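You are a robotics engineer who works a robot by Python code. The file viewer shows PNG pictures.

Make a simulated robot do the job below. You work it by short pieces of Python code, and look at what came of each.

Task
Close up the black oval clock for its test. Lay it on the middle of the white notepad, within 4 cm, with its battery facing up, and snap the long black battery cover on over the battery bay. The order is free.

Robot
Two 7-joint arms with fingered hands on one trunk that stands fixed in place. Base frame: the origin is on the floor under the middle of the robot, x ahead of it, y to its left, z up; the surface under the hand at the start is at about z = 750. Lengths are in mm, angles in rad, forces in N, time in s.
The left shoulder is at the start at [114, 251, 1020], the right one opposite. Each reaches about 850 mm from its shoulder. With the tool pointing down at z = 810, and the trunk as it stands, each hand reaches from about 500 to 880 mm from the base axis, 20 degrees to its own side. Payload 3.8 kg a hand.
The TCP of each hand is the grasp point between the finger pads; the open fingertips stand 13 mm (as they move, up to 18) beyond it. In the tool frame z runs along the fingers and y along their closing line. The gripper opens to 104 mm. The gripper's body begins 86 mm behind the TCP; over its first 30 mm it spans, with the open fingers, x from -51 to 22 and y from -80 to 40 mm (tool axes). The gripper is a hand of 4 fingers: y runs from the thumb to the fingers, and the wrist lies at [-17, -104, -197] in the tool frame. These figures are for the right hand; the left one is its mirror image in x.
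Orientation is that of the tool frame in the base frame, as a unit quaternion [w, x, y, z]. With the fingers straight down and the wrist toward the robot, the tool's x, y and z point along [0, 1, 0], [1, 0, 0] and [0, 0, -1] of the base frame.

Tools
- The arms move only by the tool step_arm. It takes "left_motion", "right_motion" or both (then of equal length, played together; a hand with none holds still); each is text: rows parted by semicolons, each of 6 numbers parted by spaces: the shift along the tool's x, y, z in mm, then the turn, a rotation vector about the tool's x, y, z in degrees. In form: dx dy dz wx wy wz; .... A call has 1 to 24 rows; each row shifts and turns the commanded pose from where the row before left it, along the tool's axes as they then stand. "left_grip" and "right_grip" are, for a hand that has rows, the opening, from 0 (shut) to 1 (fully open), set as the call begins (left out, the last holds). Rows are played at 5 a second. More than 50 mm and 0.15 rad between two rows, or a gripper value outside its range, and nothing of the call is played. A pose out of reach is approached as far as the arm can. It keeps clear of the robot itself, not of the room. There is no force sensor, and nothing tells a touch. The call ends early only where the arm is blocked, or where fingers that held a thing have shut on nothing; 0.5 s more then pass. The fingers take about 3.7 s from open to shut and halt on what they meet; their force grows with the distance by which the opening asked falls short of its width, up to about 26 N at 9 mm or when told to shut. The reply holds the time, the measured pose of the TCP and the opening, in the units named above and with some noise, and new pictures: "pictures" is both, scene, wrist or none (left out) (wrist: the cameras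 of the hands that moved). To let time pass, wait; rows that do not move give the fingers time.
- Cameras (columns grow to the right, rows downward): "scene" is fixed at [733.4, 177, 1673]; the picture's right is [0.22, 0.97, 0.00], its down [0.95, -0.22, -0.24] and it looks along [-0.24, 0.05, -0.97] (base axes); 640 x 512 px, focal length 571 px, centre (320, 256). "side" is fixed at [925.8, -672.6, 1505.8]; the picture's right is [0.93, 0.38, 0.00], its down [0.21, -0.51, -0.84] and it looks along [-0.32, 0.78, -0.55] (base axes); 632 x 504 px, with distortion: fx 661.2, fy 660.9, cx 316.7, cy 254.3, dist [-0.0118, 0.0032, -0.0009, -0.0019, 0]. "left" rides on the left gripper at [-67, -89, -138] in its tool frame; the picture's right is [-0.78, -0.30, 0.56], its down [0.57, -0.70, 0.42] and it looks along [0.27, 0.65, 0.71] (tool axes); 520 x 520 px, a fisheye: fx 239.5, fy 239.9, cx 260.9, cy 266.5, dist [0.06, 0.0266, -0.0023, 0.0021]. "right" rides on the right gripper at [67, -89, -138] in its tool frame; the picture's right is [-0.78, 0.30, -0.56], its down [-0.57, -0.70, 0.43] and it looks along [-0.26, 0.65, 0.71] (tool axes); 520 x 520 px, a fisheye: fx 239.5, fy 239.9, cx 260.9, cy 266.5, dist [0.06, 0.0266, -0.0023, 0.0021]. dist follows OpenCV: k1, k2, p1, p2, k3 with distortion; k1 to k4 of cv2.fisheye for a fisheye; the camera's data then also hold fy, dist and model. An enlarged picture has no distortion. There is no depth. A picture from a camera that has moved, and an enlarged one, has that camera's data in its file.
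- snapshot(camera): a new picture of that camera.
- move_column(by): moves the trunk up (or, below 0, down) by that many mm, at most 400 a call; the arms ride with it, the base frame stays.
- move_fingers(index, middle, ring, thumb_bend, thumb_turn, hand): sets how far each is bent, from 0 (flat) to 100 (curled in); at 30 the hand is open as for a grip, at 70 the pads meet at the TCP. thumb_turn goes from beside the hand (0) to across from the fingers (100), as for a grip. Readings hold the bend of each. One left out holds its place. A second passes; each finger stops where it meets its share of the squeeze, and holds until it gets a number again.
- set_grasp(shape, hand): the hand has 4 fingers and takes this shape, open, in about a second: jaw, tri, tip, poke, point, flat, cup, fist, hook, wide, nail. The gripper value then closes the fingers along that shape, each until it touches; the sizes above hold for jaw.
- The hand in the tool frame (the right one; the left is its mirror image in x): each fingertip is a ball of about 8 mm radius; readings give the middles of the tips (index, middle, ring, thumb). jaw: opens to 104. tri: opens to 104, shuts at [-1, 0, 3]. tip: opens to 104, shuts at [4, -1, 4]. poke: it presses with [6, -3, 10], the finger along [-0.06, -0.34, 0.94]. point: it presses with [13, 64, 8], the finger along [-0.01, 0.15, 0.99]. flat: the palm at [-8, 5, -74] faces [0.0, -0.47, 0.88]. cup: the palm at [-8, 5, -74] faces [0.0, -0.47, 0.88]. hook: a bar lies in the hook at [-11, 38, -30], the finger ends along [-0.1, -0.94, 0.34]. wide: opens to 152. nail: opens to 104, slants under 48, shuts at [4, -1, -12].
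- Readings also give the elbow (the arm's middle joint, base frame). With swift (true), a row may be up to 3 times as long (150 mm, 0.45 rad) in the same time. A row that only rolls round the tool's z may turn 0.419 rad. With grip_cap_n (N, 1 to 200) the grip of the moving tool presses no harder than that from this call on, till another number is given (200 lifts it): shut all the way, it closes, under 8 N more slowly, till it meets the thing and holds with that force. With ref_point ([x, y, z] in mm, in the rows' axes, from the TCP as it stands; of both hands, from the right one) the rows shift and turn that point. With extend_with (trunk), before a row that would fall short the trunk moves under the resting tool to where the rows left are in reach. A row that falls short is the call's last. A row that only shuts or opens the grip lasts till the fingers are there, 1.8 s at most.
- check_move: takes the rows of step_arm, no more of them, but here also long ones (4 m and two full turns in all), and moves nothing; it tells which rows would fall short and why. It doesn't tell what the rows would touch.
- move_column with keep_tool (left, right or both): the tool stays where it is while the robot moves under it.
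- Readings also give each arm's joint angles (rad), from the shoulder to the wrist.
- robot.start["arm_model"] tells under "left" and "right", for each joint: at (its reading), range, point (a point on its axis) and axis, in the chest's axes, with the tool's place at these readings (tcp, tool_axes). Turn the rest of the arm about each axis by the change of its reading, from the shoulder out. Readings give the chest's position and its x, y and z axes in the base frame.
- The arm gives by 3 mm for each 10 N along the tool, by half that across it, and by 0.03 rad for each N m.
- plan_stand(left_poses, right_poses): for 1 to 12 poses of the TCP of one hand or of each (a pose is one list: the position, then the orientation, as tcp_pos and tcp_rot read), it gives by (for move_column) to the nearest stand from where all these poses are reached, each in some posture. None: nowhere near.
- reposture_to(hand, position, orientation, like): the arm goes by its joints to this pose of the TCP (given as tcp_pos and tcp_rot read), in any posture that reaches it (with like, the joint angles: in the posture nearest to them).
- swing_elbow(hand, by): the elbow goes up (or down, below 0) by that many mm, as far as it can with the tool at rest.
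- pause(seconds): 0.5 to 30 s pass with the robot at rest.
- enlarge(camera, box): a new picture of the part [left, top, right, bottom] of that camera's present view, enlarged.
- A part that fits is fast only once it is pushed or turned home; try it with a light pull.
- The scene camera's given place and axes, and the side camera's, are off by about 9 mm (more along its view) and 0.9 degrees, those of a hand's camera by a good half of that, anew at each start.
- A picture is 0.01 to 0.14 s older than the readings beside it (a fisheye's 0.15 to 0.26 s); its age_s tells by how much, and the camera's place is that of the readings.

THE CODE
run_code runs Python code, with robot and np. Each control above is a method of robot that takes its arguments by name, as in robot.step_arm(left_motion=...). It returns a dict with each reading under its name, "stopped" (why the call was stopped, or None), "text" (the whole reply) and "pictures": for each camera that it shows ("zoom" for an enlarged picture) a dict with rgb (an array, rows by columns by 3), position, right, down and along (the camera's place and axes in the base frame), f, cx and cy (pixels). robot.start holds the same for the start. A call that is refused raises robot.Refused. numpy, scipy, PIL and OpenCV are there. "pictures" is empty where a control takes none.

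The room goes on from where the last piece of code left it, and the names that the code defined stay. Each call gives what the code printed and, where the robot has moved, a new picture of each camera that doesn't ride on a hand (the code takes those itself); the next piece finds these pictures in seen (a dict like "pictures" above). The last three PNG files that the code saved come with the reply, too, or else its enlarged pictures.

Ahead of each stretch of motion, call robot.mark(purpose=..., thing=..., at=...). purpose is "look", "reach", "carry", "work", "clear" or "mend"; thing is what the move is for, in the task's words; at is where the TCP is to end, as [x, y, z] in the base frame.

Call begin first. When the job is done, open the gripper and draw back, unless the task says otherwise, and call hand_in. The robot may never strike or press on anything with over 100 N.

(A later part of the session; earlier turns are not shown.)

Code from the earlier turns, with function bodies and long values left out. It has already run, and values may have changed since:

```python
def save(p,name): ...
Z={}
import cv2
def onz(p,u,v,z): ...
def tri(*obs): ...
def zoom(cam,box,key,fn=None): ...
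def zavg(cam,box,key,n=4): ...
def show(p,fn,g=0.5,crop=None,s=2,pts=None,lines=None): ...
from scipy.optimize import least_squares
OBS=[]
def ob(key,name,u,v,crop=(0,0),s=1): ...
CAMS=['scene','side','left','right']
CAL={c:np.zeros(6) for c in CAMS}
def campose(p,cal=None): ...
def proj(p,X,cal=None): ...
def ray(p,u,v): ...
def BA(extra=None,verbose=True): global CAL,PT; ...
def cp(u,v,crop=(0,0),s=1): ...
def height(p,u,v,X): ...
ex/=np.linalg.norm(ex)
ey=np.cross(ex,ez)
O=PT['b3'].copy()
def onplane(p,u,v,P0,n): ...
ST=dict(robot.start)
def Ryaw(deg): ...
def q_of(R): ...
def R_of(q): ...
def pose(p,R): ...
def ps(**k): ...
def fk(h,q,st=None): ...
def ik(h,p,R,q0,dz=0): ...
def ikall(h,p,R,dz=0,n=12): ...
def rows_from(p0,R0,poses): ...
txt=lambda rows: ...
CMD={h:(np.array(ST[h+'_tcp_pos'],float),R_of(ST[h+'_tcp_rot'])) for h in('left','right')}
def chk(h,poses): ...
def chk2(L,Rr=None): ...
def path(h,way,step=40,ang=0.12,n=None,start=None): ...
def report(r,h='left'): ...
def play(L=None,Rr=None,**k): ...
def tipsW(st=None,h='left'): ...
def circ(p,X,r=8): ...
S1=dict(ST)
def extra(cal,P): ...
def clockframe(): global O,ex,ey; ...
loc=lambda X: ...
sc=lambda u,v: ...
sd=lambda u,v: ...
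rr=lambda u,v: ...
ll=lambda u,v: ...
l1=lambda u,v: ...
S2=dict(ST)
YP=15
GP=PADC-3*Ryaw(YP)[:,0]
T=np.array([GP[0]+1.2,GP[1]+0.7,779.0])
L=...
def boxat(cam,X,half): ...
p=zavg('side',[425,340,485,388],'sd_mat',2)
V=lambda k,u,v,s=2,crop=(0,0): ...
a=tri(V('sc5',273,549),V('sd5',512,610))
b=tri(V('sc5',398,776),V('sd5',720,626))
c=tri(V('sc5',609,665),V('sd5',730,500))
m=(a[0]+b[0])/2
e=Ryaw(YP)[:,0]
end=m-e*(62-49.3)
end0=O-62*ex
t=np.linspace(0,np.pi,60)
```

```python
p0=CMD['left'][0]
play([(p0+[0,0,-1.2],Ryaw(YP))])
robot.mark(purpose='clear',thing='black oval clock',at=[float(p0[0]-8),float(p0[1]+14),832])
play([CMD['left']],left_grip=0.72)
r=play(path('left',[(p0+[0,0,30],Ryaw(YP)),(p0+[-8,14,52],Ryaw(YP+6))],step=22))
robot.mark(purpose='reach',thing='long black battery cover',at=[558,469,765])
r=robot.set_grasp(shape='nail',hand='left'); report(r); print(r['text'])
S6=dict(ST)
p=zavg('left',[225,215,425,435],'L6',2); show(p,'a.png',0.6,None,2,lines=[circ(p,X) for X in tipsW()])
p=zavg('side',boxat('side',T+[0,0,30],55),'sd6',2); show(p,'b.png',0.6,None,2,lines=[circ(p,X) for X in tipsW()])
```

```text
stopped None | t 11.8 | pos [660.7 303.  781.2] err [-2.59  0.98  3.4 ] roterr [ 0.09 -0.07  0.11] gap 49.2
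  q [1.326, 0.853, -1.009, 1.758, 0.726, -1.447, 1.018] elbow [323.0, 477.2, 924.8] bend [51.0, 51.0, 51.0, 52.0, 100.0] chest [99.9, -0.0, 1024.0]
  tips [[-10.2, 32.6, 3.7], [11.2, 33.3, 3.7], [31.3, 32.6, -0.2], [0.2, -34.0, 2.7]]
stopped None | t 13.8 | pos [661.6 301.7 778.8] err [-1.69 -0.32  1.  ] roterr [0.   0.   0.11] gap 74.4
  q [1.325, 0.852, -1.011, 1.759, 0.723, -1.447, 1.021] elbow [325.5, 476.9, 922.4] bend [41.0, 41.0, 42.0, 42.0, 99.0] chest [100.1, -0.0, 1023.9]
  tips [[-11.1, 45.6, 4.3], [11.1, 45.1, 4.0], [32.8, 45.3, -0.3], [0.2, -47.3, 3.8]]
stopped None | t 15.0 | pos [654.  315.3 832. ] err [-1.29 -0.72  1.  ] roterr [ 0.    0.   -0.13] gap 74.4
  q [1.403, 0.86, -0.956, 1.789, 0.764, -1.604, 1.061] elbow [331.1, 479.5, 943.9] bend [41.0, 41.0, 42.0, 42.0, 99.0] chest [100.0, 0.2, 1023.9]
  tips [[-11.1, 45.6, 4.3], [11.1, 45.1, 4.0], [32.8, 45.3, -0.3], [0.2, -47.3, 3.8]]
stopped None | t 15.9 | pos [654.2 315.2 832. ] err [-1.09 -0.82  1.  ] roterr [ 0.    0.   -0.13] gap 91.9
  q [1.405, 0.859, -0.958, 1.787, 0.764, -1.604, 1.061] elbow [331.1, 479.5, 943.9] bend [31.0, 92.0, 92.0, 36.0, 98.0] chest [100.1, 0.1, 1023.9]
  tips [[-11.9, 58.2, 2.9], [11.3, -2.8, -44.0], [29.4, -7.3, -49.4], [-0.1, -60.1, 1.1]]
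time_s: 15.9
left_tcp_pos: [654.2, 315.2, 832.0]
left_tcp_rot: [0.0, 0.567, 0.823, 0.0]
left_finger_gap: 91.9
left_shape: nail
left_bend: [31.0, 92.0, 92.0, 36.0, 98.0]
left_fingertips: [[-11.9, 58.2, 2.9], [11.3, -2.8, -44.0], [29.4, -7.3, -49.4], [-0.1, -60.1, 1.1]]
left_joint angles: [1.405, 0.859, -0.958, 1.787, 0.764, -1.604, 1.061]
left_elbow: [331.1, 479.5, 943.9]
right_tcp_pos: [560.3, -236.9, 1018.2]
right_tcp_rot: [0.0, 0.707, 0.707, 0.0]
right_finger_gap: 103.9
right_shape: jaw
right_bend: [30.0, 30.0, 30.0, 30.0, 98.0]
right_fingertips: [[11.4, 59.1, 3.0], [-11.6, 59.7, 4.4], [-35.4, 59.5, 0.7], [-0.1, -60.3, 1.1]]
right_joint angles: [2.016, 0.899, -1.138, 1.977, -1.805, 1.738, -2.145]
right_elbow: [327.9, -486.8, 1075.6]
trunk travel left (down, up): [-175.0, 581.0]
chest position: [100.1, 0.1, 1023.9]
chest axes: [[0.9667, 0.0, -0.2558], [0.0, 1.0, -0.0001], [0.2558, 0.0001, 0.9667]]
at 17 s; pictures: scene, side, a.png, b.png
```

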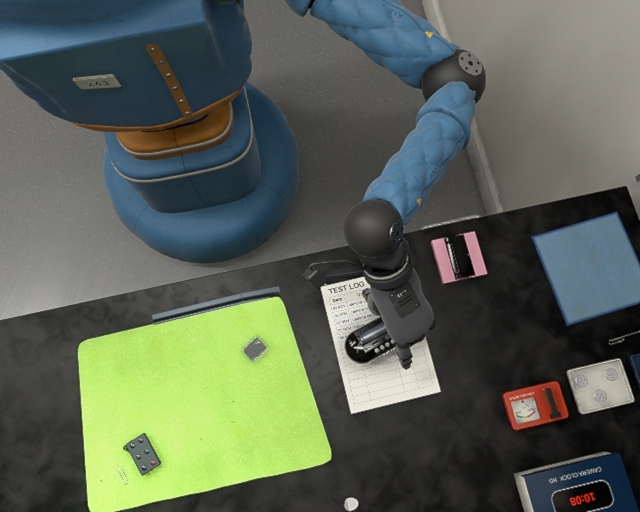

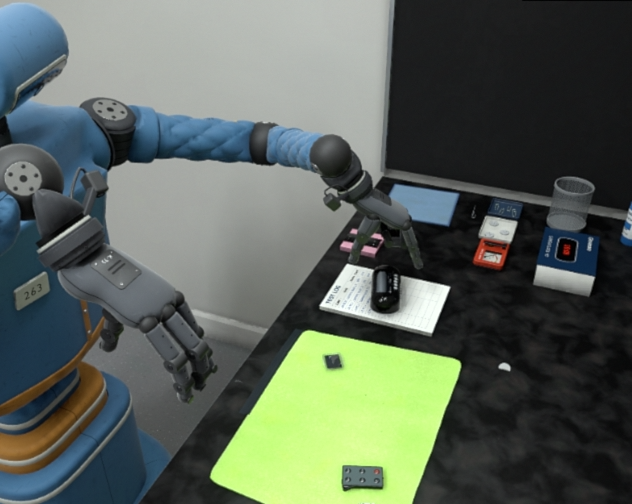

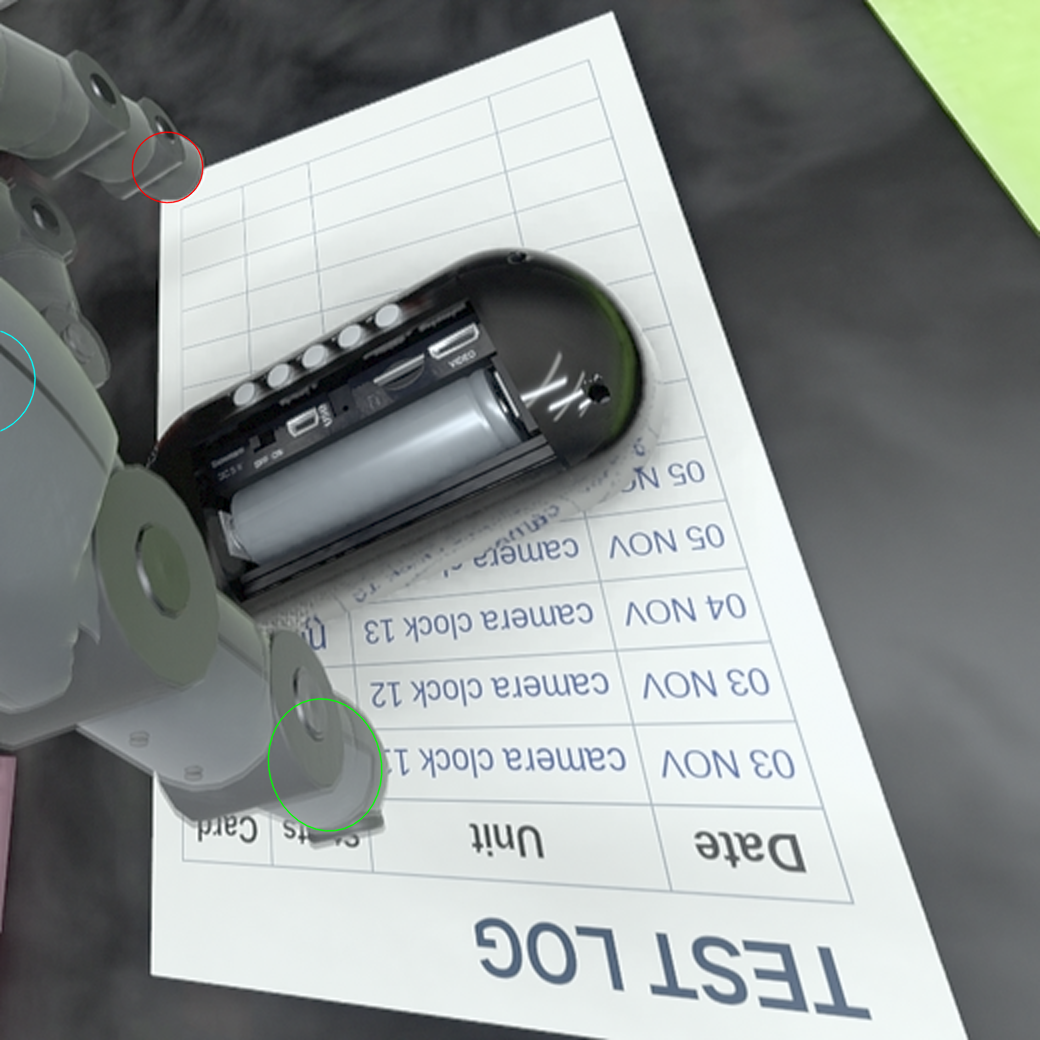

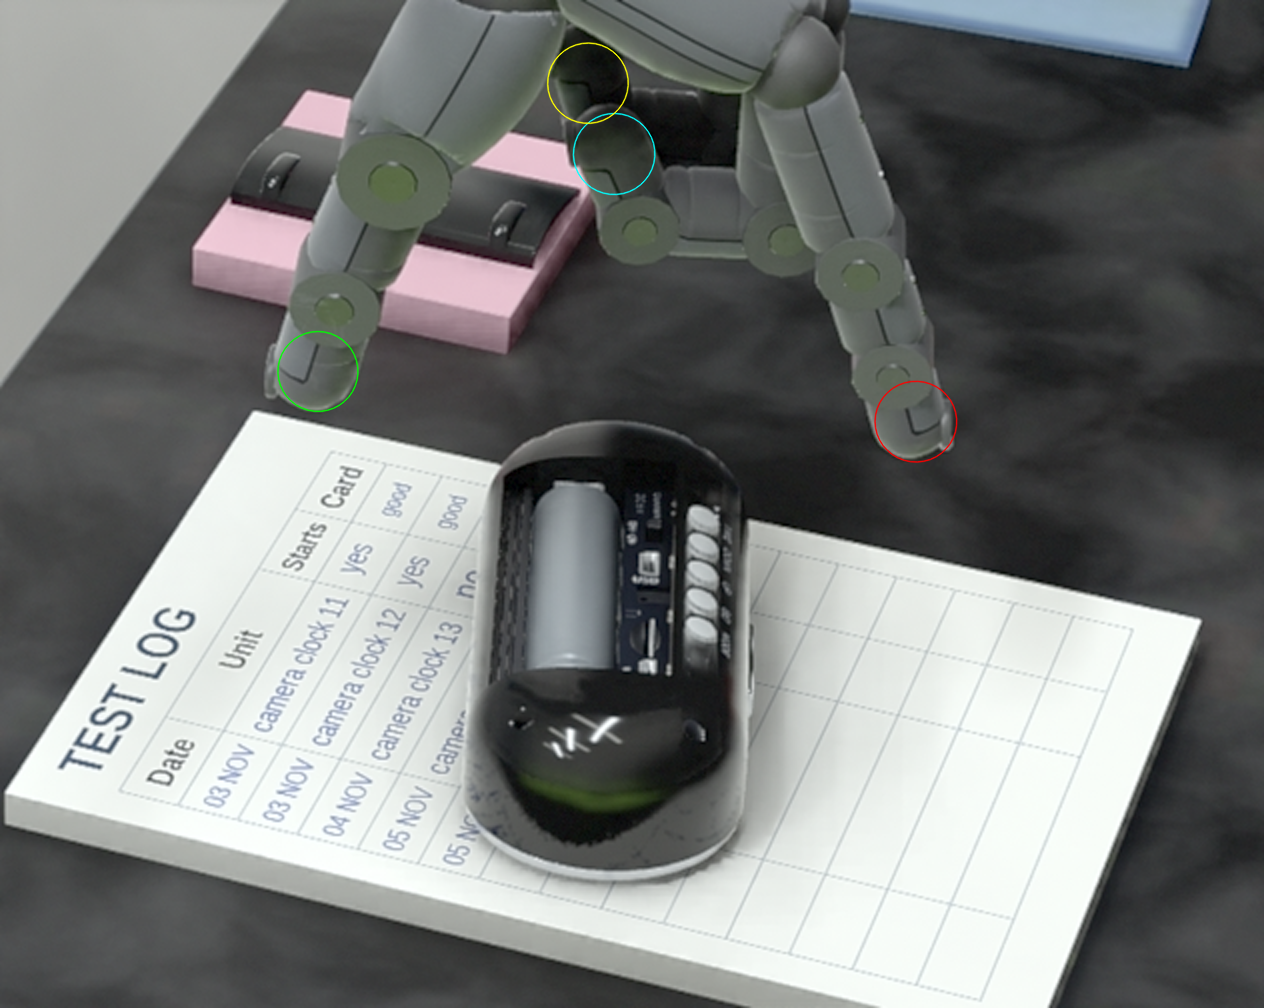

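```python
p=zavg('left',[225,215,425,455],'L6',2)
p=zavg('side',boxat('side',T+[0,0,30],55),'sd6',2)
p=zavg('scene',boxat('scene',T,42),'sc6',2)
sc=lambda u,v:(Z['sc_cover'],*cp(u,v,(200,90),3)); sd=lambda u,v:(Z['sd_cover'],*cp(u,v,(120,140),3)); ll=lambda u,v:(Z['L0_cover'],*cp(u,v,(120,90),3))
COB=dict(near_feet=[sc(82,134),sd(57,341),ll(671,626)],near_notch=[sc(424,61),sd(226,94),ll(377,806)],far_notch=[sc(628,758),sd(1170,296),ll(89,287)],far_feet=[sc(284,838),sd(1019,549)])
C={k:tri(*o)[0] for k,o in COB.items()}; CV=np.mean(list(C.values()),0); print(C,CV)
H=np.array([CV[0]-4.5+1.2,CV[1]+1+0.6,785])
L=path('left',[([600,405,836],Ryaw(60)),(H+[3,-5,22],Ryaw(88)),(H,Ryaw(90))],step=30,ang=0.115)
print(len(L),[round(np.linalg.norm(r[:3])) for r in rows_from(*CMD['left'],L)],[round(np.linalg.norm(r[3:]),1) for r in rows_from(*CMD['left'],L)])
c=chk2(L+[(H-[0,0,28],Ryaw(90))]); print(c)
if c.startswith('every'):
    r=play(L,left_grip=0.44)
    S7=dict(ST)
    p=zavg('left',[205,245,385,425],'L7',2); show(p,'a.png',0.6,None,2,lines=[circ(p,X) for X in tipsW()],pts=proj(p,list(C.values())))
    p=zavg('side',boxat('side',CV+[0,0,15],36),'sd7',2); show(p,'b.png',0.6,None,2,lines=[circ(p,X) for X in tipsW()])
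    p=zavg('scene',boxat('scene',CV,42),'sc7',2); show(p,'c.png',0.6,None,2,lines=[circ(p,X) for X in tipsW()])
```

```text
{'near_feet': array([521.46, 451.74, 761.07]), 'near_notch': array([521.59, 486.67, 762.34]), 'far_notch': array([594.69, 486.69, 762.27]), 'far_feet': array([594.85, 451.76, 761.05])} [558.15 469.22 761.68]
13 [8, 14, 17, 17, 16, 16, 16, 18, 19, 19, 17, 15, 16] [np.float64(3.1), np.float64(5.2), np.float64(6.2), np.float64(6.2), np.float64(6.2), np.float64(6.2), np.float64(6.2), np.float64(6.7), np.float64(7.1), np.float64(6.7), np.float64(5.4), np.float64(3.0), np.float64(1.1)]
every row is in reach

stopped None | t 22.3 | pos [554.3 470.5 786.5] err [-0.55 -0.32  1.5 ] roterr [0. 0. 0.] gap 46.1
  q [1.55, 1.103, -1.316, 1.785, 0.906, -1.976, 2.115] elbow [281.8, 525.9, 983.6] bend [62.0, 93.0, 95.0, 40.0, 100.0] chest [98.4, 0.5, 1023.8]
  tips [[-10.2, 29.7, -12.1], [10.7, -3.8, -45.3], [30.8, -6.6, -53.9], [-1.7, -30.9, -12.5]]
at 22 s; pictures: scene, side, a.png, b.png, c.png
```

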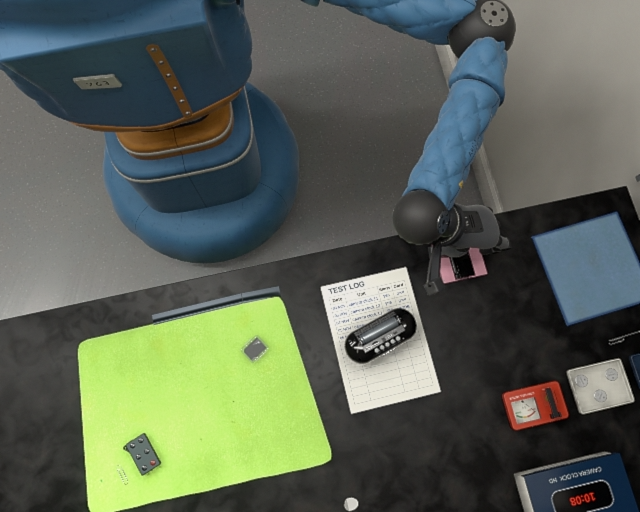

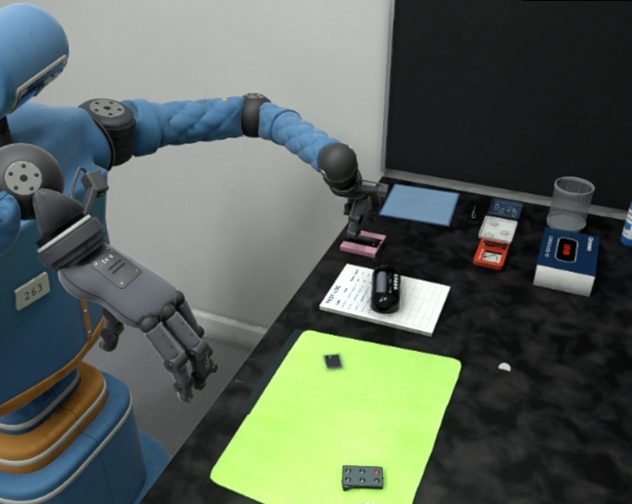

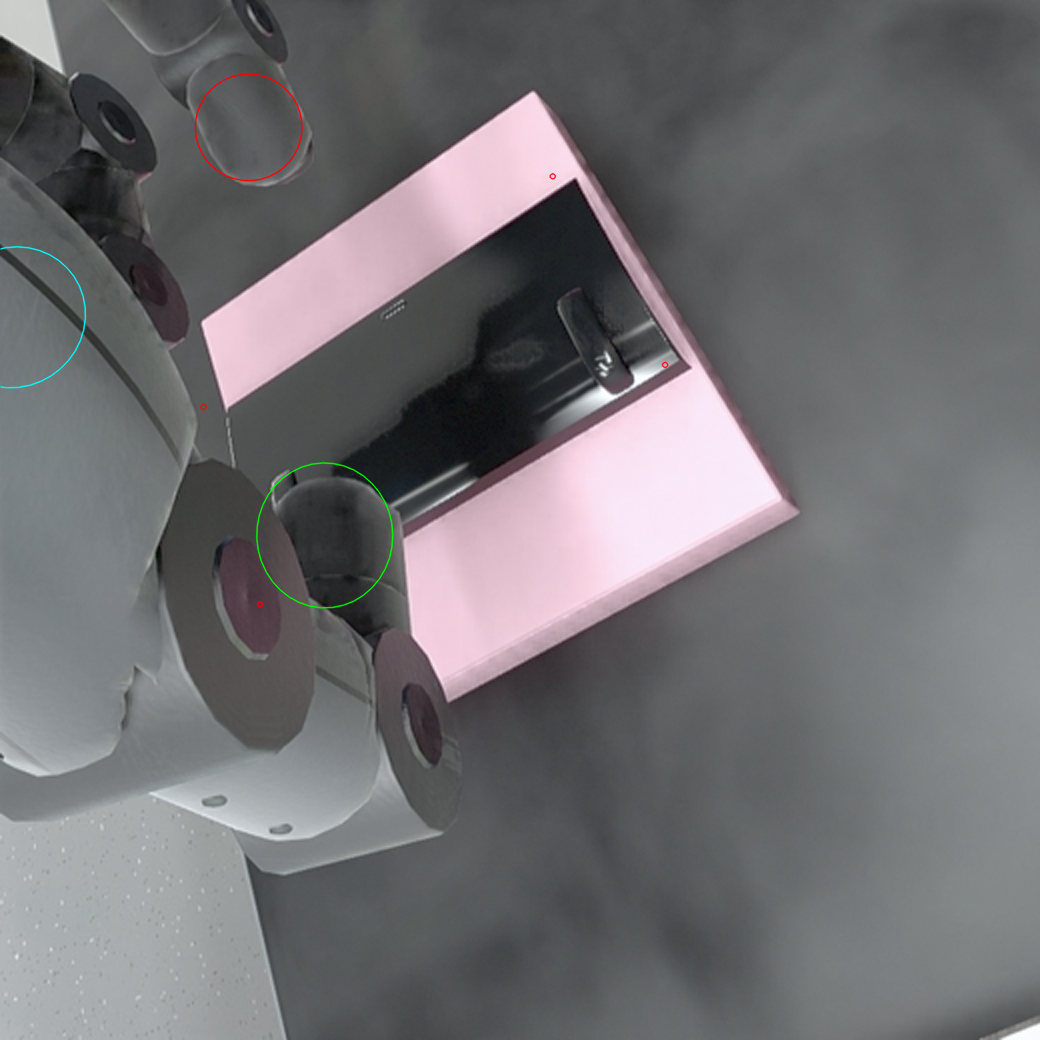

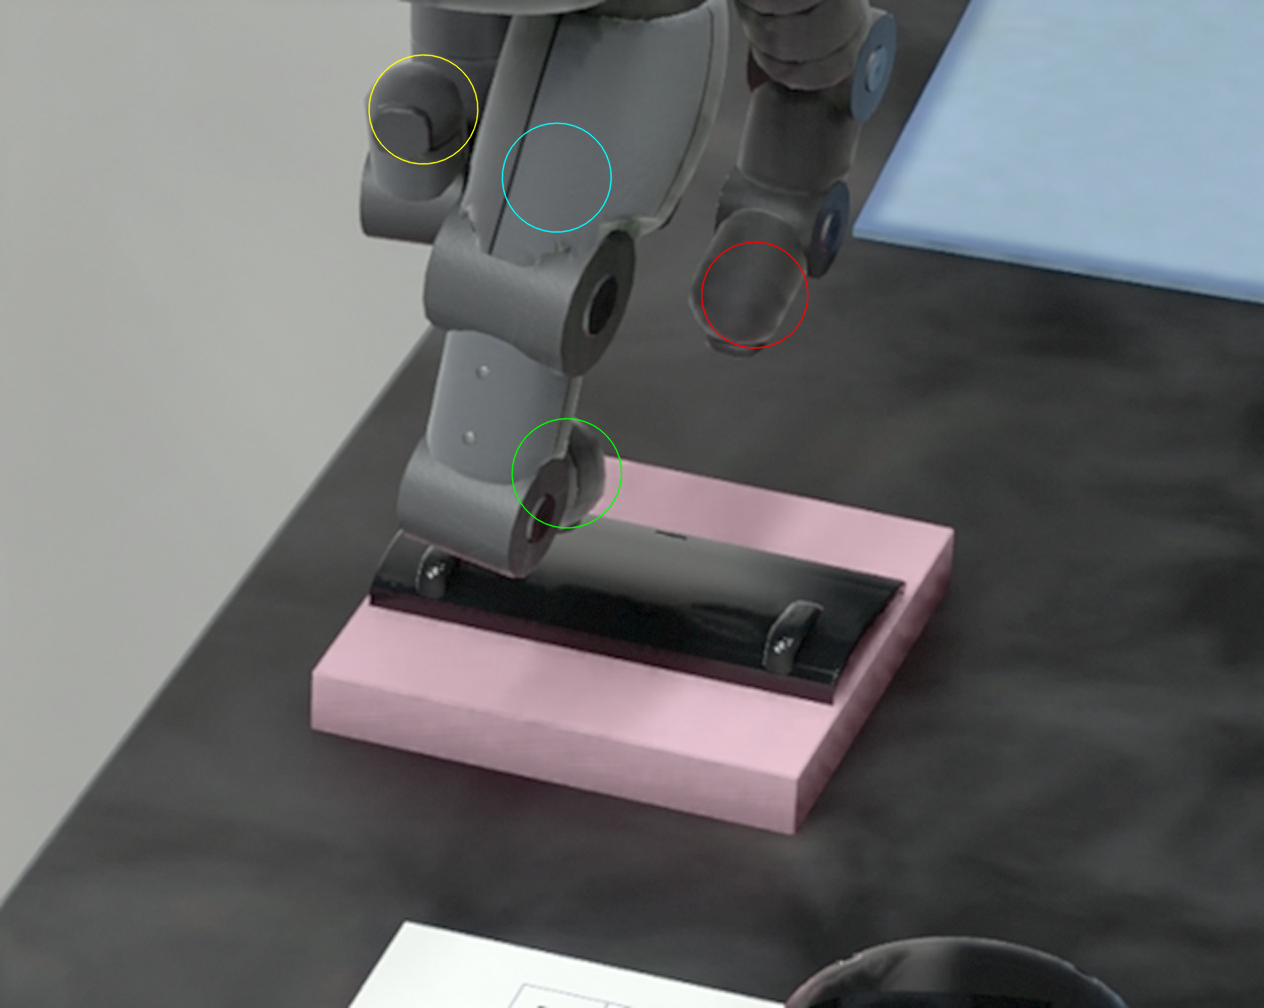

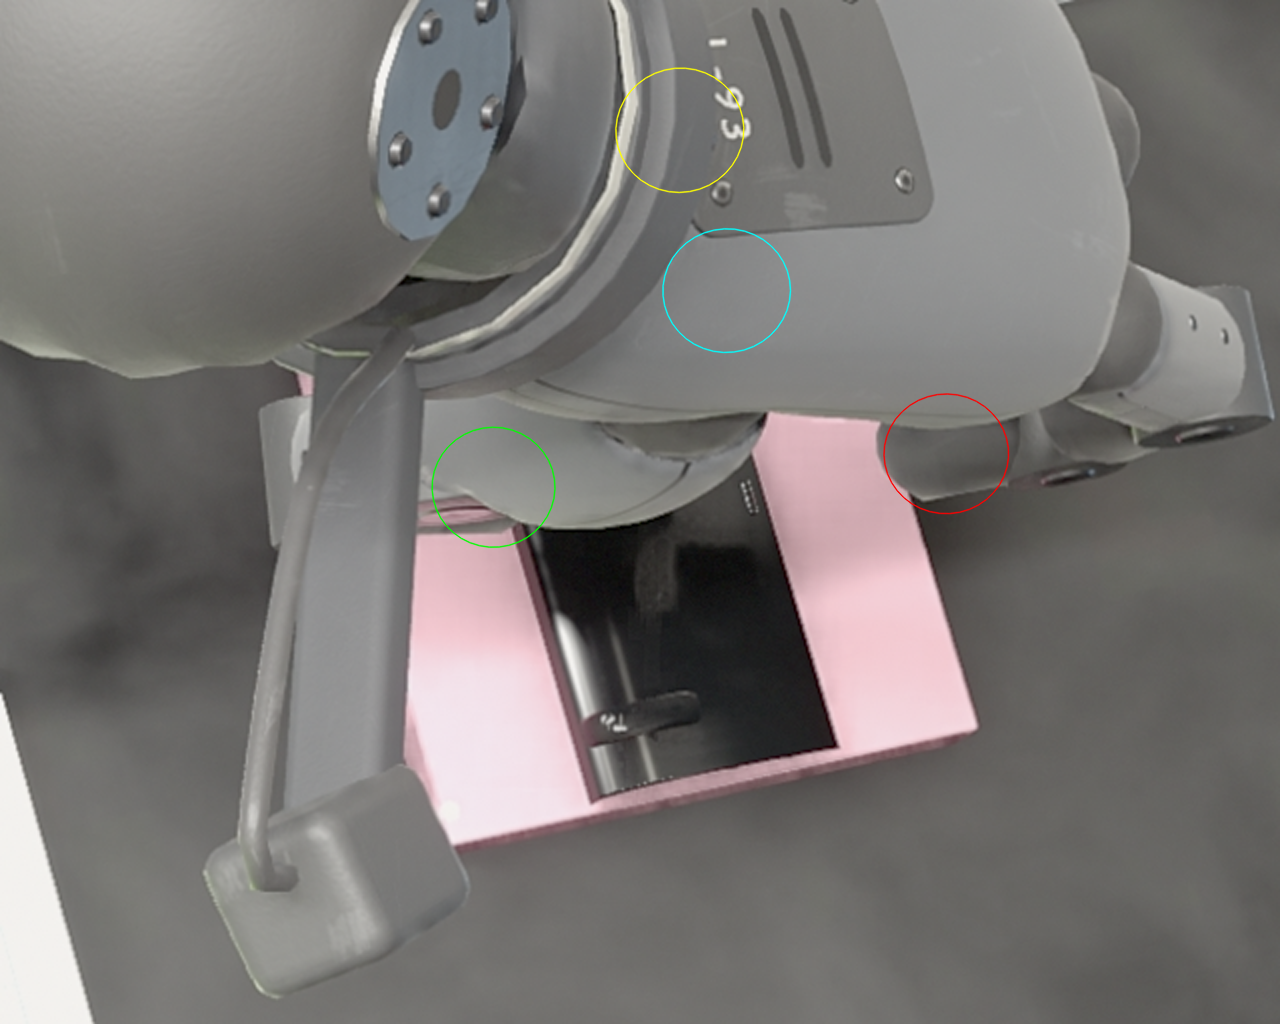

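```python
KC=np.array([661,304,785.])
p=zavg('scene',boxat('scene',KC,36),'scK',4); show(p,'a.png',0.55,None,2)
p=zavg('side',boxat('side',KC-[0,0,5],32),'sdK',4); show(p,'b.png',0.5,None,2)
show(Z['L6'],'c.png',0.55,None,2)
```

```text
at 22 s; pictures: a.png, b.png, c.png
```

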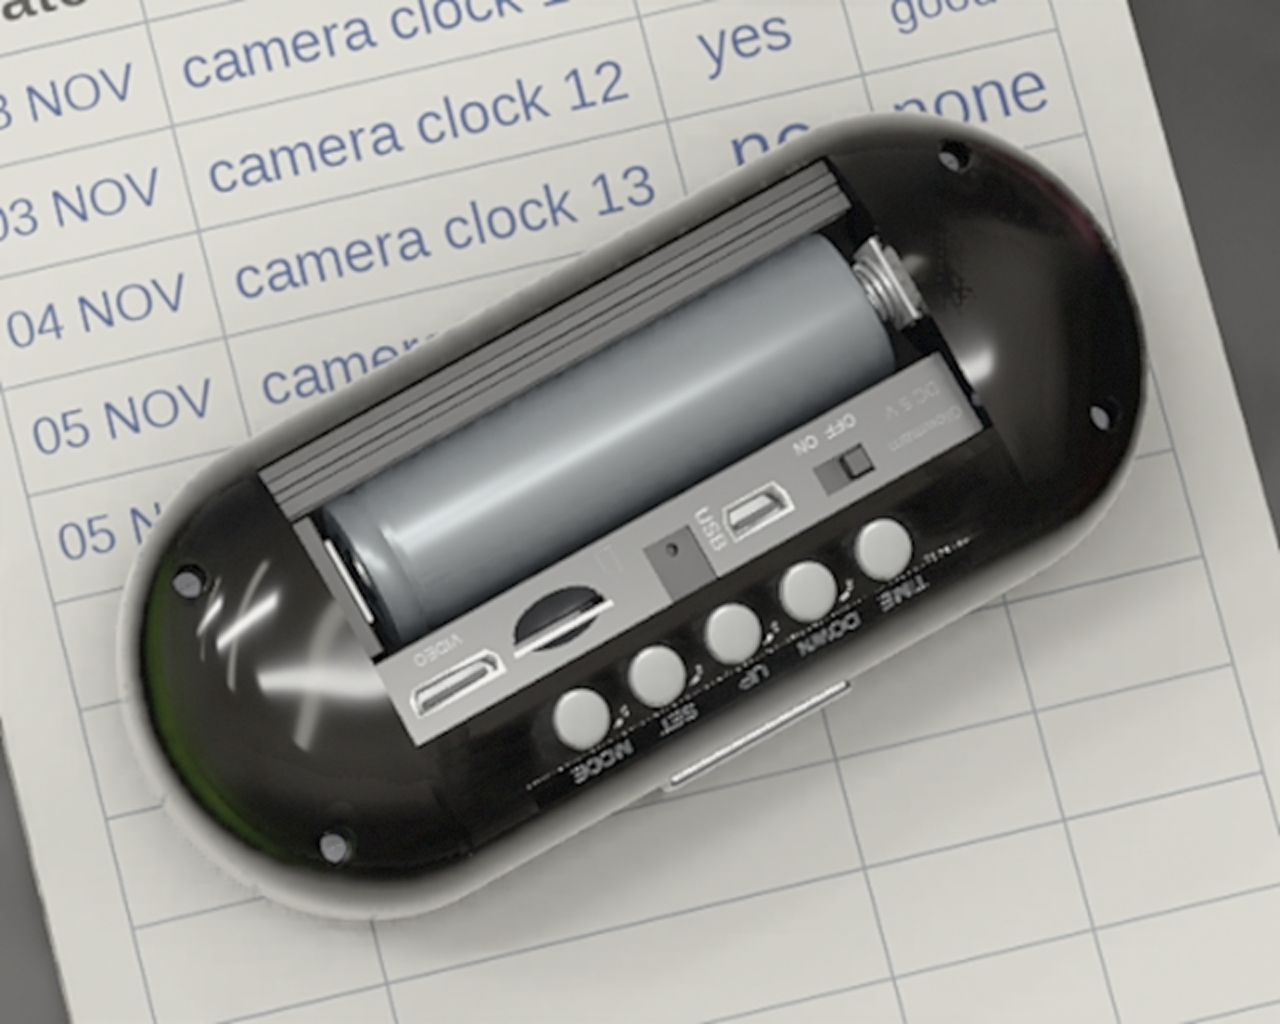

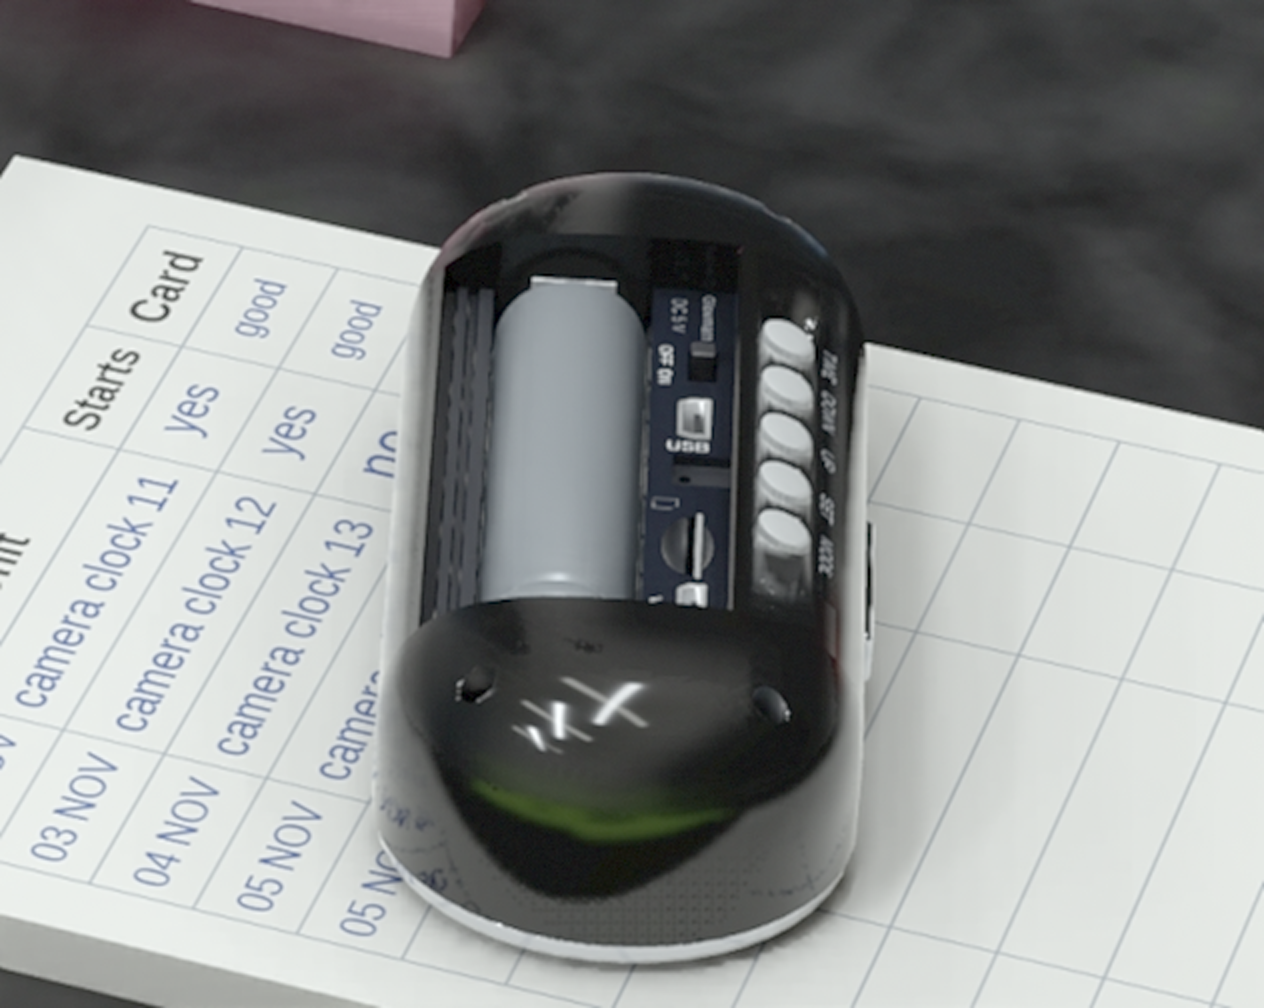

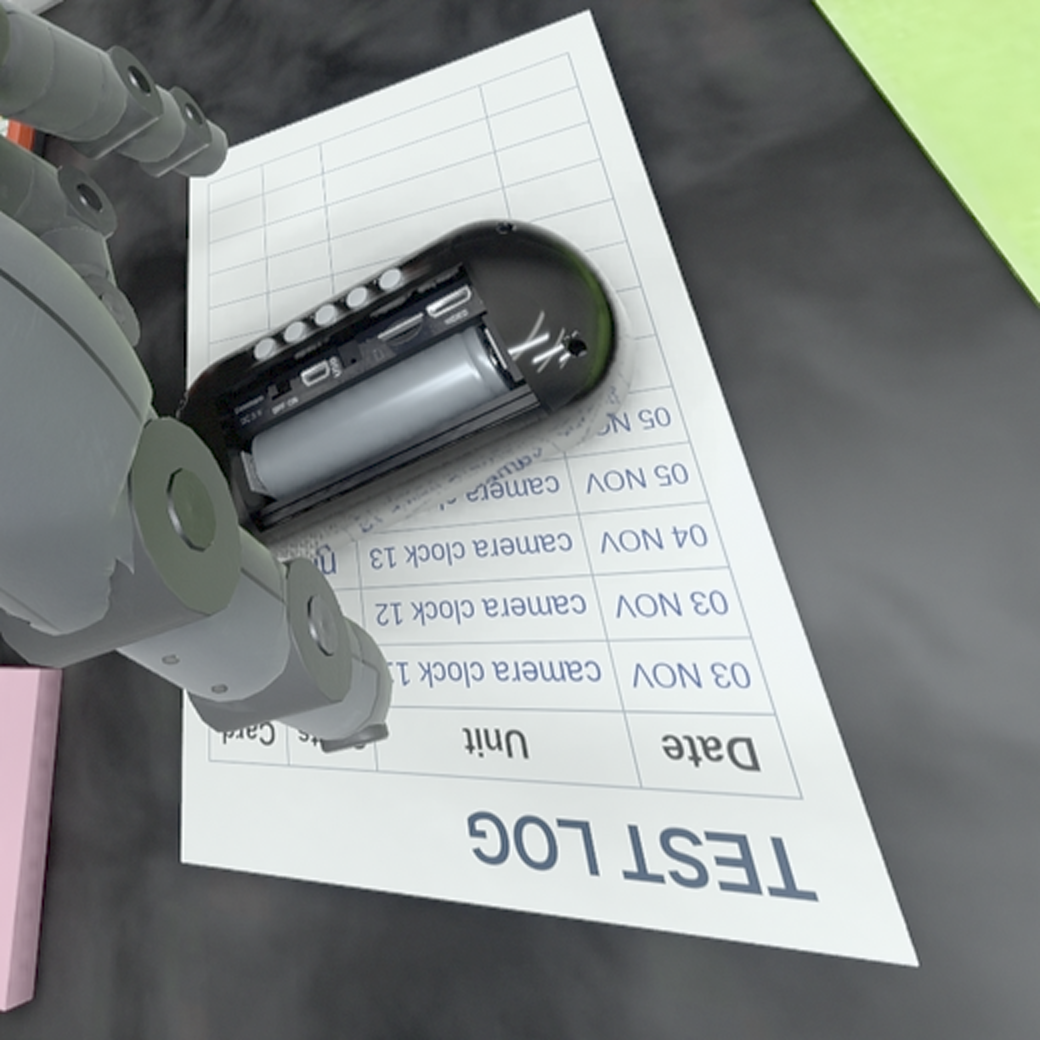

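```python
for n,a in zip(['pA','pB','pD','kA','kD'],[(918,966),(181,861),(590,10),(1,1010),(41,668)]): ob('L6',n,*a,s=2)
for n,a,b,c in zip(['n1','n3','n5','nrst'],[(884,547),(733,633),(581,718),(672,549)],[(786,340),(785,433),(783,529),(685,479)],[(265,349),(326,315),(390,279),(353,361)]):
    ob('scK',n,*a,s=2); ob('sdK',n,*b,s=2); ob('L6',n,*c,s=2)
for n,a in zip(['kB','kC','kD'],[(202,323),(532,92),(781,498)]): ob('L7',n,*a,s=2)
for n,a in zip(['b3','b5'],[(147,371),(239,303)]): ob('L2',n,*a,s=2)
for n,o in COB.items():
    for (p,u,v),k in zip(o,['sc_cover','sd_cover','L0_cover']): OBS.append((k,n,u,v))
for n,a in zip(['far_notch','far_feet','near_notch'],[(577,179),(691,368),(226,409)]): ob('L7',n,*a,s=2)
ob('L7','h4',424,724,s=2); ob('sd7','h4',542,518,s=2); ob('L7','h5',249,597,s=2); ob('sd7','h5',603,304,s=2); ob('L7','h6',260,14,s=2); ob('sd7','h6',830,229,s=2); ob('sc7','h6',1068,477,s=2)
STOP={'L0_cover':0,'L0_pad':0,'L0_clock':0,'L1':1,'L1_pad':1,'L2':2,'L6':6,'L7':7}
SS={0:robot.start,1:S1,2:S2,6:S6,7:S7}
for k,v in STOP.items(): Z[k]['stop']=v
PE={k:np.zeros(6) for k in SS}; FS={c:0. for c in CAMS}
def campose(p,cal=None,pe=None):
    e=(cal or CAL)[p['cam']]; pe=pe or PE
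    if '_R' not in p:
        R=np.array([p['right'],p['down'],p['along']],float).T; U,_,Vt=np.linalg.svd(R); p['_R']=U@Vt
    R=p['_R']; o=np.array(p['position'],float)+R@e[:3]; R=R@cv2.Rodrigues(np.array(e[3:6]))[0]
    if p.get('stop') in pe:
        k=p['stop']; t=np.array(SS[k]['left_tcp_pos']); D=cv2.Rodrigues(np.array(pe[k][3:]))[0]; o=t+pe[k][:3]+D@(o-t); R=D@R
    return o,R
def tool(k,pe=None):
    e=(pe or PE)[k]; return np.array(SS[k]['left_tcp_pos'])+e[:3], cv2.Rodrigues(np.array(e[3:]))[0]@R_of(SS[k]['left_tcp_rot'])
def proj(p,X,cal=None,pe=None,fs=None):
    o,R=campose(p,cal,pe); q=(np.asarray(X,float)-o)@R; f=p['f']*(1+(fs or FS)[p['cam']])
    return np.stack([p['cx']+f*q[...,0]/q[...,2],p['cy']+f*q[...,1]/q[...,2]],-1)
def ray(p,u,v):
    o,R=campose(p); f=p['f']*(1+FS[p['cam']]); d=R@np.array([(u-p['cx'])/f,(v-p['cy'])/f,1]); return o,d/np.linalg.norm(d)
TIPS=[('sd1',1,0,(911,370)),('sd1',1,1,(856,286)),('sd1',1,2,(804,191)),('sd1',1,3,(358,461)),('L1',1,0,(234,141)),('L1',1,1,(128,213)),
      ('sd2',2,0,(882,536)),('sd2',2,1,(832,455)),('sd2',2,2,(782,358)),('sd2',2,3,(415,613)),('L2',2,0,(210,247)),('L2',2,1,(119,311)),
      ('sd6',6,0,(909,419)),('sd6',6,3,(320,369)),('L6',6,0,(197,146)),('sd7',7,0,(743,292)),('L7',7,0,(255,131))]
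def BA2(verbose=True):
    global CAL,PT,PE,FS
    names=sorted(set(o[1] for o in OBS)); ks=sorted(PE)
    X0=[tri(*[(Z[k],u,v) for k,n,u,v in OBS if n==nm])[0] for nm in names]
    x0=np.concatenate([np.concatenate([CAL[c] for c in CAMS]),[FS[c] for c in CAMS],np.concatenate([PE[k] for k in ks]),np.ravel(X0)]); n0=28+6*len(ks)
    def un(x): return {c:x[6*i:6*i+6] for i,c in enumerate(CAMS)},{k:x[28+6*i:34+6*i] for i,k in enumerate(ks)},{c:x[24+i] for i,c in enumerate(CAMS)},{n:x[n0+3*i:n0+3+3*i] for i,n in enumerate(names)}
    keys=sorted(set(o[0] for o in OBS)); by={k:[o for o in OBS if o[0]==k] for k in keys}
    def f(x):
        cal,pe,fs,P=un(x); r=[]
        for k in keys:
            p=Z[k]; X=np.array([P[o[1]] for o in by[k]]); uv=np.array([o[2:] for o in by[k]]); dist=np.linalg.norm(X-p['position'],axis=1)
            r+=list(((proj(p,X,cal,pe,fs)-uv)/np.hypot(0.6,0.12*p['f']/dist)[:,None]).ravel())
        for k,st,i,uv in TIPS:
            t,R=tool(st,pe); X=t+R@np.array(SS[st]['left_fingertips'][i]); p=Z[k]
            r+=list((proj(p,X,cal,pe,fs)-cp(*uv,s=2))/(0.7*p['f']/np.linalg.norm(X-p['position'])))
        for c in CAMS:
            s=1 if c in('scene','side') else 0.55
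            r+=list(cal[c][:3]/(np.array([5,5,14])*s)); r+=list(cal[c][3:]/(np.radians(0.52)*s)); r.append(fs[c]/0.01)
        for k in ks: r+=list(pe[k][:3]/1.0); r+=list(pe[k][3:]/np.radians(0.15))
        for g in (['pA','pB','pC','pD'],['kA','kB','kC','kD'],['b1','b3','b5'],['n1','n3','n5']):
            z=np.array([P[n][2] for n in g]); r+=list((z-z.mean())/0.05)
        for a,b,d in [('pA','pB',148),('pB','pC',210),('pC','pD',148),('pD','pA',210)]: r.append((np.linalg.norm(P[a]-P[b])-d)/0.4)
        return np.array(r)
    s=least_squares(f,x0,x_scale='jac'); CAL,PE,FS,PT=un(s.x)
    sdv=np.sqrt(np.diag(np.linalg.inv(s.jac.T@s.jac))); a,b,c_,d=un(sdv)
    print('cost',s.cost,len(s.fun),len(x0),'max',np.abs(s.fun).max())
    for c in CAMS: print(c,CAL[c][:3],np.degrees(CAL[c][3:]),round(FS[c],4),'sd',a[c][:3],round(c_[c],4))
    for k in ks: print('stop',k,PE[k][:3],np.degrees(PE[k][3:]),b[k][:3])
    if verbose:
        for n in names: print(n,PT[n],d[n])
BA2()
```

```text
cost 82.92756753052456 304 136 max 3.453777783541236
scene [  5.29 -12.61 -19.8 ] [-0.34  0.3  -0.35] -0.0021 sd [3.11 2.54 7.1 ] 0.0079
side [-0.78  0.61  6.9 ] [ 0.07 -0.26 -0.22] 0.0029 sd [2.   1.69 6.94] 0.0057
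left [-1.8  -0.05 10.34] [-0.04 -0.05 -0.1 ] 0.0037 sd [0.39 0.42 0.8 ] 0.0031
right [-1.71 -1.95  9.14] [-0.24  0.16  0.18] 0.0046 sd [1.27 1.27 1.67] 0.0066
stop 0 [-0.14 -0.57  0.08] [ 0.08  0.06 -0.06] [0.74 0.71 0.76]
stop 1 [ 0.34 -1.14 -1.1 ] [-0.13  0.01  0.01] [0.57 0.58 0.59]
stop 2 [-0.05 -0.06  1.22] [-0.05  0.02  0.02] [0.57 0.66 0.67]
stop 6 [ 0.39 -0.06 -0.6 ] [-0.05 -0.04  0.03] [0.51 0.52 0.54]
stop 7 [-0.31  1.15  0.44] [0.26 0.12 0.01] [0.68 0.59 0.59]
b1 [726.2   95.73 785.46] [0.58 0.64 0.67]
b3 [739.22  81.38 785.45] [0.59 0.65 0.67]
b5 [752.37  67.03 785.46] [0.61 0.66 0.67]
far_feet [596.71 452.12 760.27] [0.61 0.65 0.73]
far_notch [596.72 487.07 761.45] [0.64 0.65 0.71]
h1 [693.17  19.54 853.88] [0.68 0.86 1.02]
h2 [700.58  21.51 886.26] [0.68 1.12 1.2 ]
h3 [772.54  80.01 846.96] [0.62 0.82 0.8 ]
h4 [562.   416.99 804.43] [0.62 0.68 0.73]
h5 [567.8  422.68 838.41] [0.64 0.75 0.75]
h6 [574.3  513.51 804.69] [0.67 0.7  0.75]
kA [522.24 431.63 759.57] [0.6  0.63 0.68]
kB [522.5  507.37 759.57] [0.67 0.68 0.69]
kC [597.82 507.31 759.56] [0.66 0.66 0.69]
kD [597.88 431.67 759.56] [0.59 0.61 0.68]
n1 [671.8  328.85 791.04] [0.52 0.61 0.63]
n3 [677.28 310.21 791.04] [0.51 0.61 0.63]
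n5 [682.64 291.6  791.05] [0.51 0.61 0.63]
near_feet [523.35 452.44 760.11] [0.62 0.65 0.71]
near_notch [523.65 487.35 761.33] [0.65 0.66 0.72]
nrst [666.43 306.92 783.67] [0.51 0.61 0.67]
pA [558.39 229.45 757.61] [0.52 0.6  0.63]
pB [557.17 377.3  757.61] [0.56 0.62 0.63]
pC [766.92 379.78 757.62] [0.57 0.67 0.63]
pD [768.35 231.62 757.62] [0.54 0.65 0.63]
rst [731.04  73.45 777.88] [0.6  0.66 0.71]
at 22 s; pictures: none, as the robot has not moved
```

```python
p=zavg('left',[225,250,315,340],'L7n',3); p['stop']=7; show(p,'a.png',0.55,None,2)
p=zavg('side',boxat('side',[560,480,792],20),'sd7n',3); show(p,'b.png',0.55,None,2)
r=robot.snapshot(camera='right'); save(r['pictures']['right'],'c.png')
```

```text
at 22 s; pictures: a.png, b.png, c.png
```

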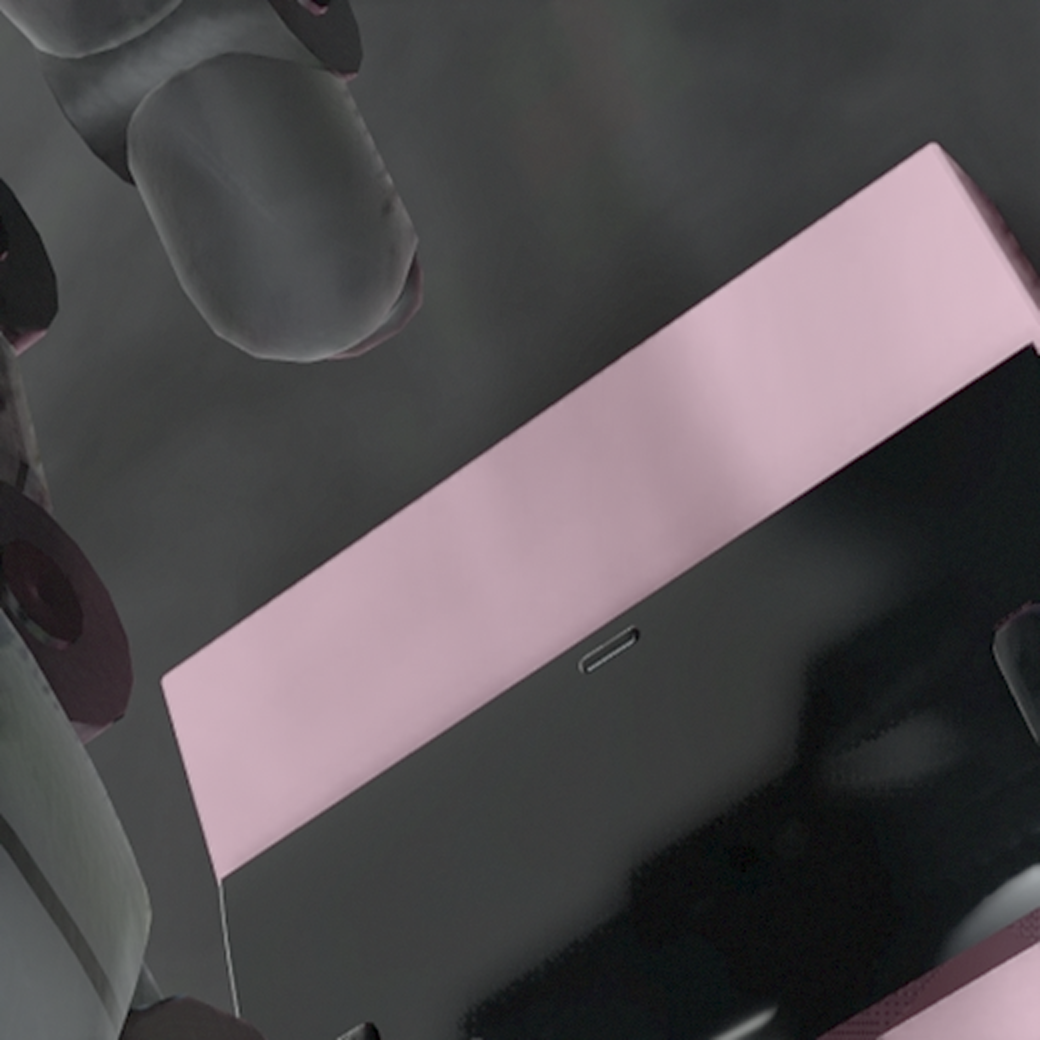

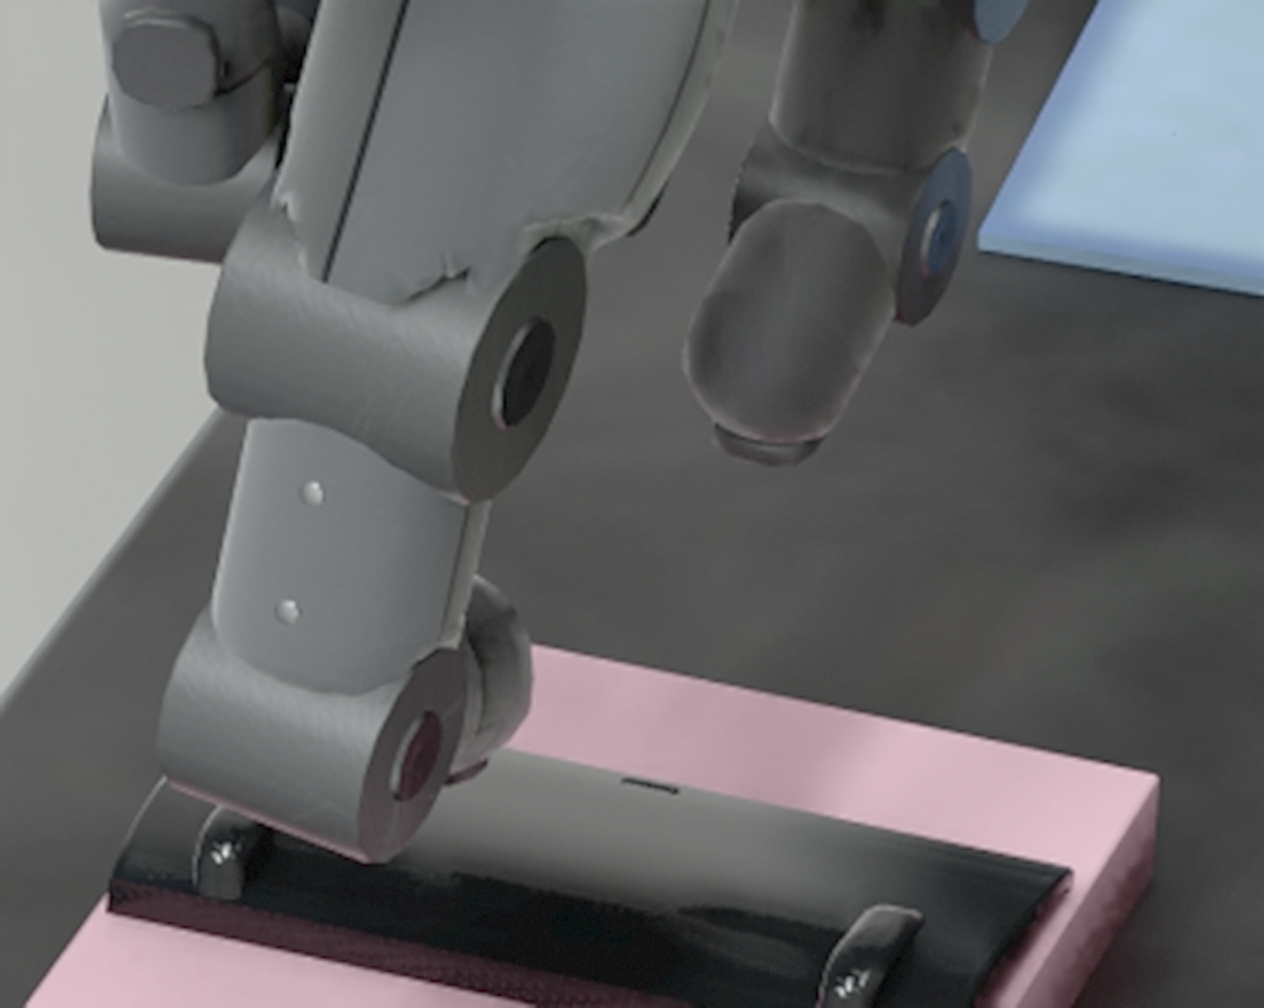

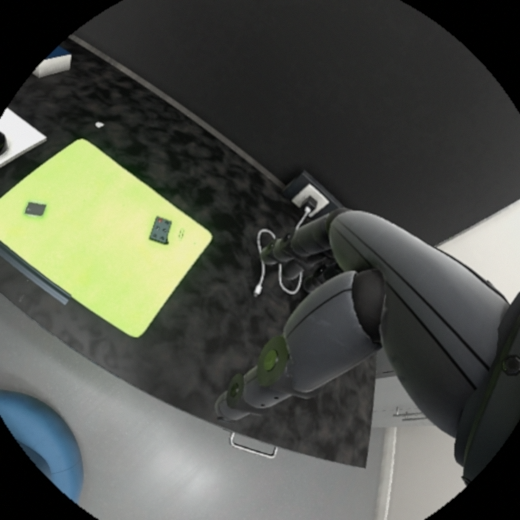

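```python
t7,R7=tool(7); tl=lambda X:R7.T@(X-t7)
X,e=tri(V('L7n',392,337),V('sd7n',768,461)); print('nail',X,tl(X),e)
for k in ['h4','h5','h6']: print(k,tl(PT[k]))
X2,e=tri(V('L7',255,131),V('sd7',743,292)); print('idx',tl(X2),e)
X3,e=tri(V('L7',337,540),V('sd7',553,470)); print('thumb',tl(X3),e)
def linedir(a1,a2,b1,b2):
    n1=np.cross(ray(*a1)[1],ray(*a2)[1]); n2=np.cross(ray(*b1)[1],ray(*b2)[1]); d=np.cross(n1,n2); return d/np.linalg.norm(d)
print('thumb axis',R7.T@linedir(V('L7',282,874),V('L7',442,833),V('sd7n',168,778),V('sd7n',362,861)))
print('thumb nail edge', tl(onz(*V('sd7n',485,767),X[2])))
print('axis horiz', tl(onz(*V('L7',282,874),803))-tl(onz(*V('L7',442,833),803)), tl(onz(*V('sd7n',168,778),797))-tl(onz(*V('sd7n',362,861),797)))
```

```text
nail [564.93 496.97 789.14] [-10.94  25.32  -2.11] [0.29, 0.29]
h4 [ -7.96 -54.59 -17.76]
h5 [-13.69 -48.74 -51.72]
h6 [-20.28  41.93 -17.61]
idx [-9.58 31.68 -9.34] [0.3, 0.3]
thumb [ -1.54 -30.91 -10.96] [0.09, 0.09]
thumb axis [-0.98 -0.15  0.12]
thumb nail edge [ -5.64 -30.47  -2.35]
axis horiz [18.76  3.07  0.05] [18.75  5.98  0.07]
at 22 s; pictures: none, as the robot has not moved
```

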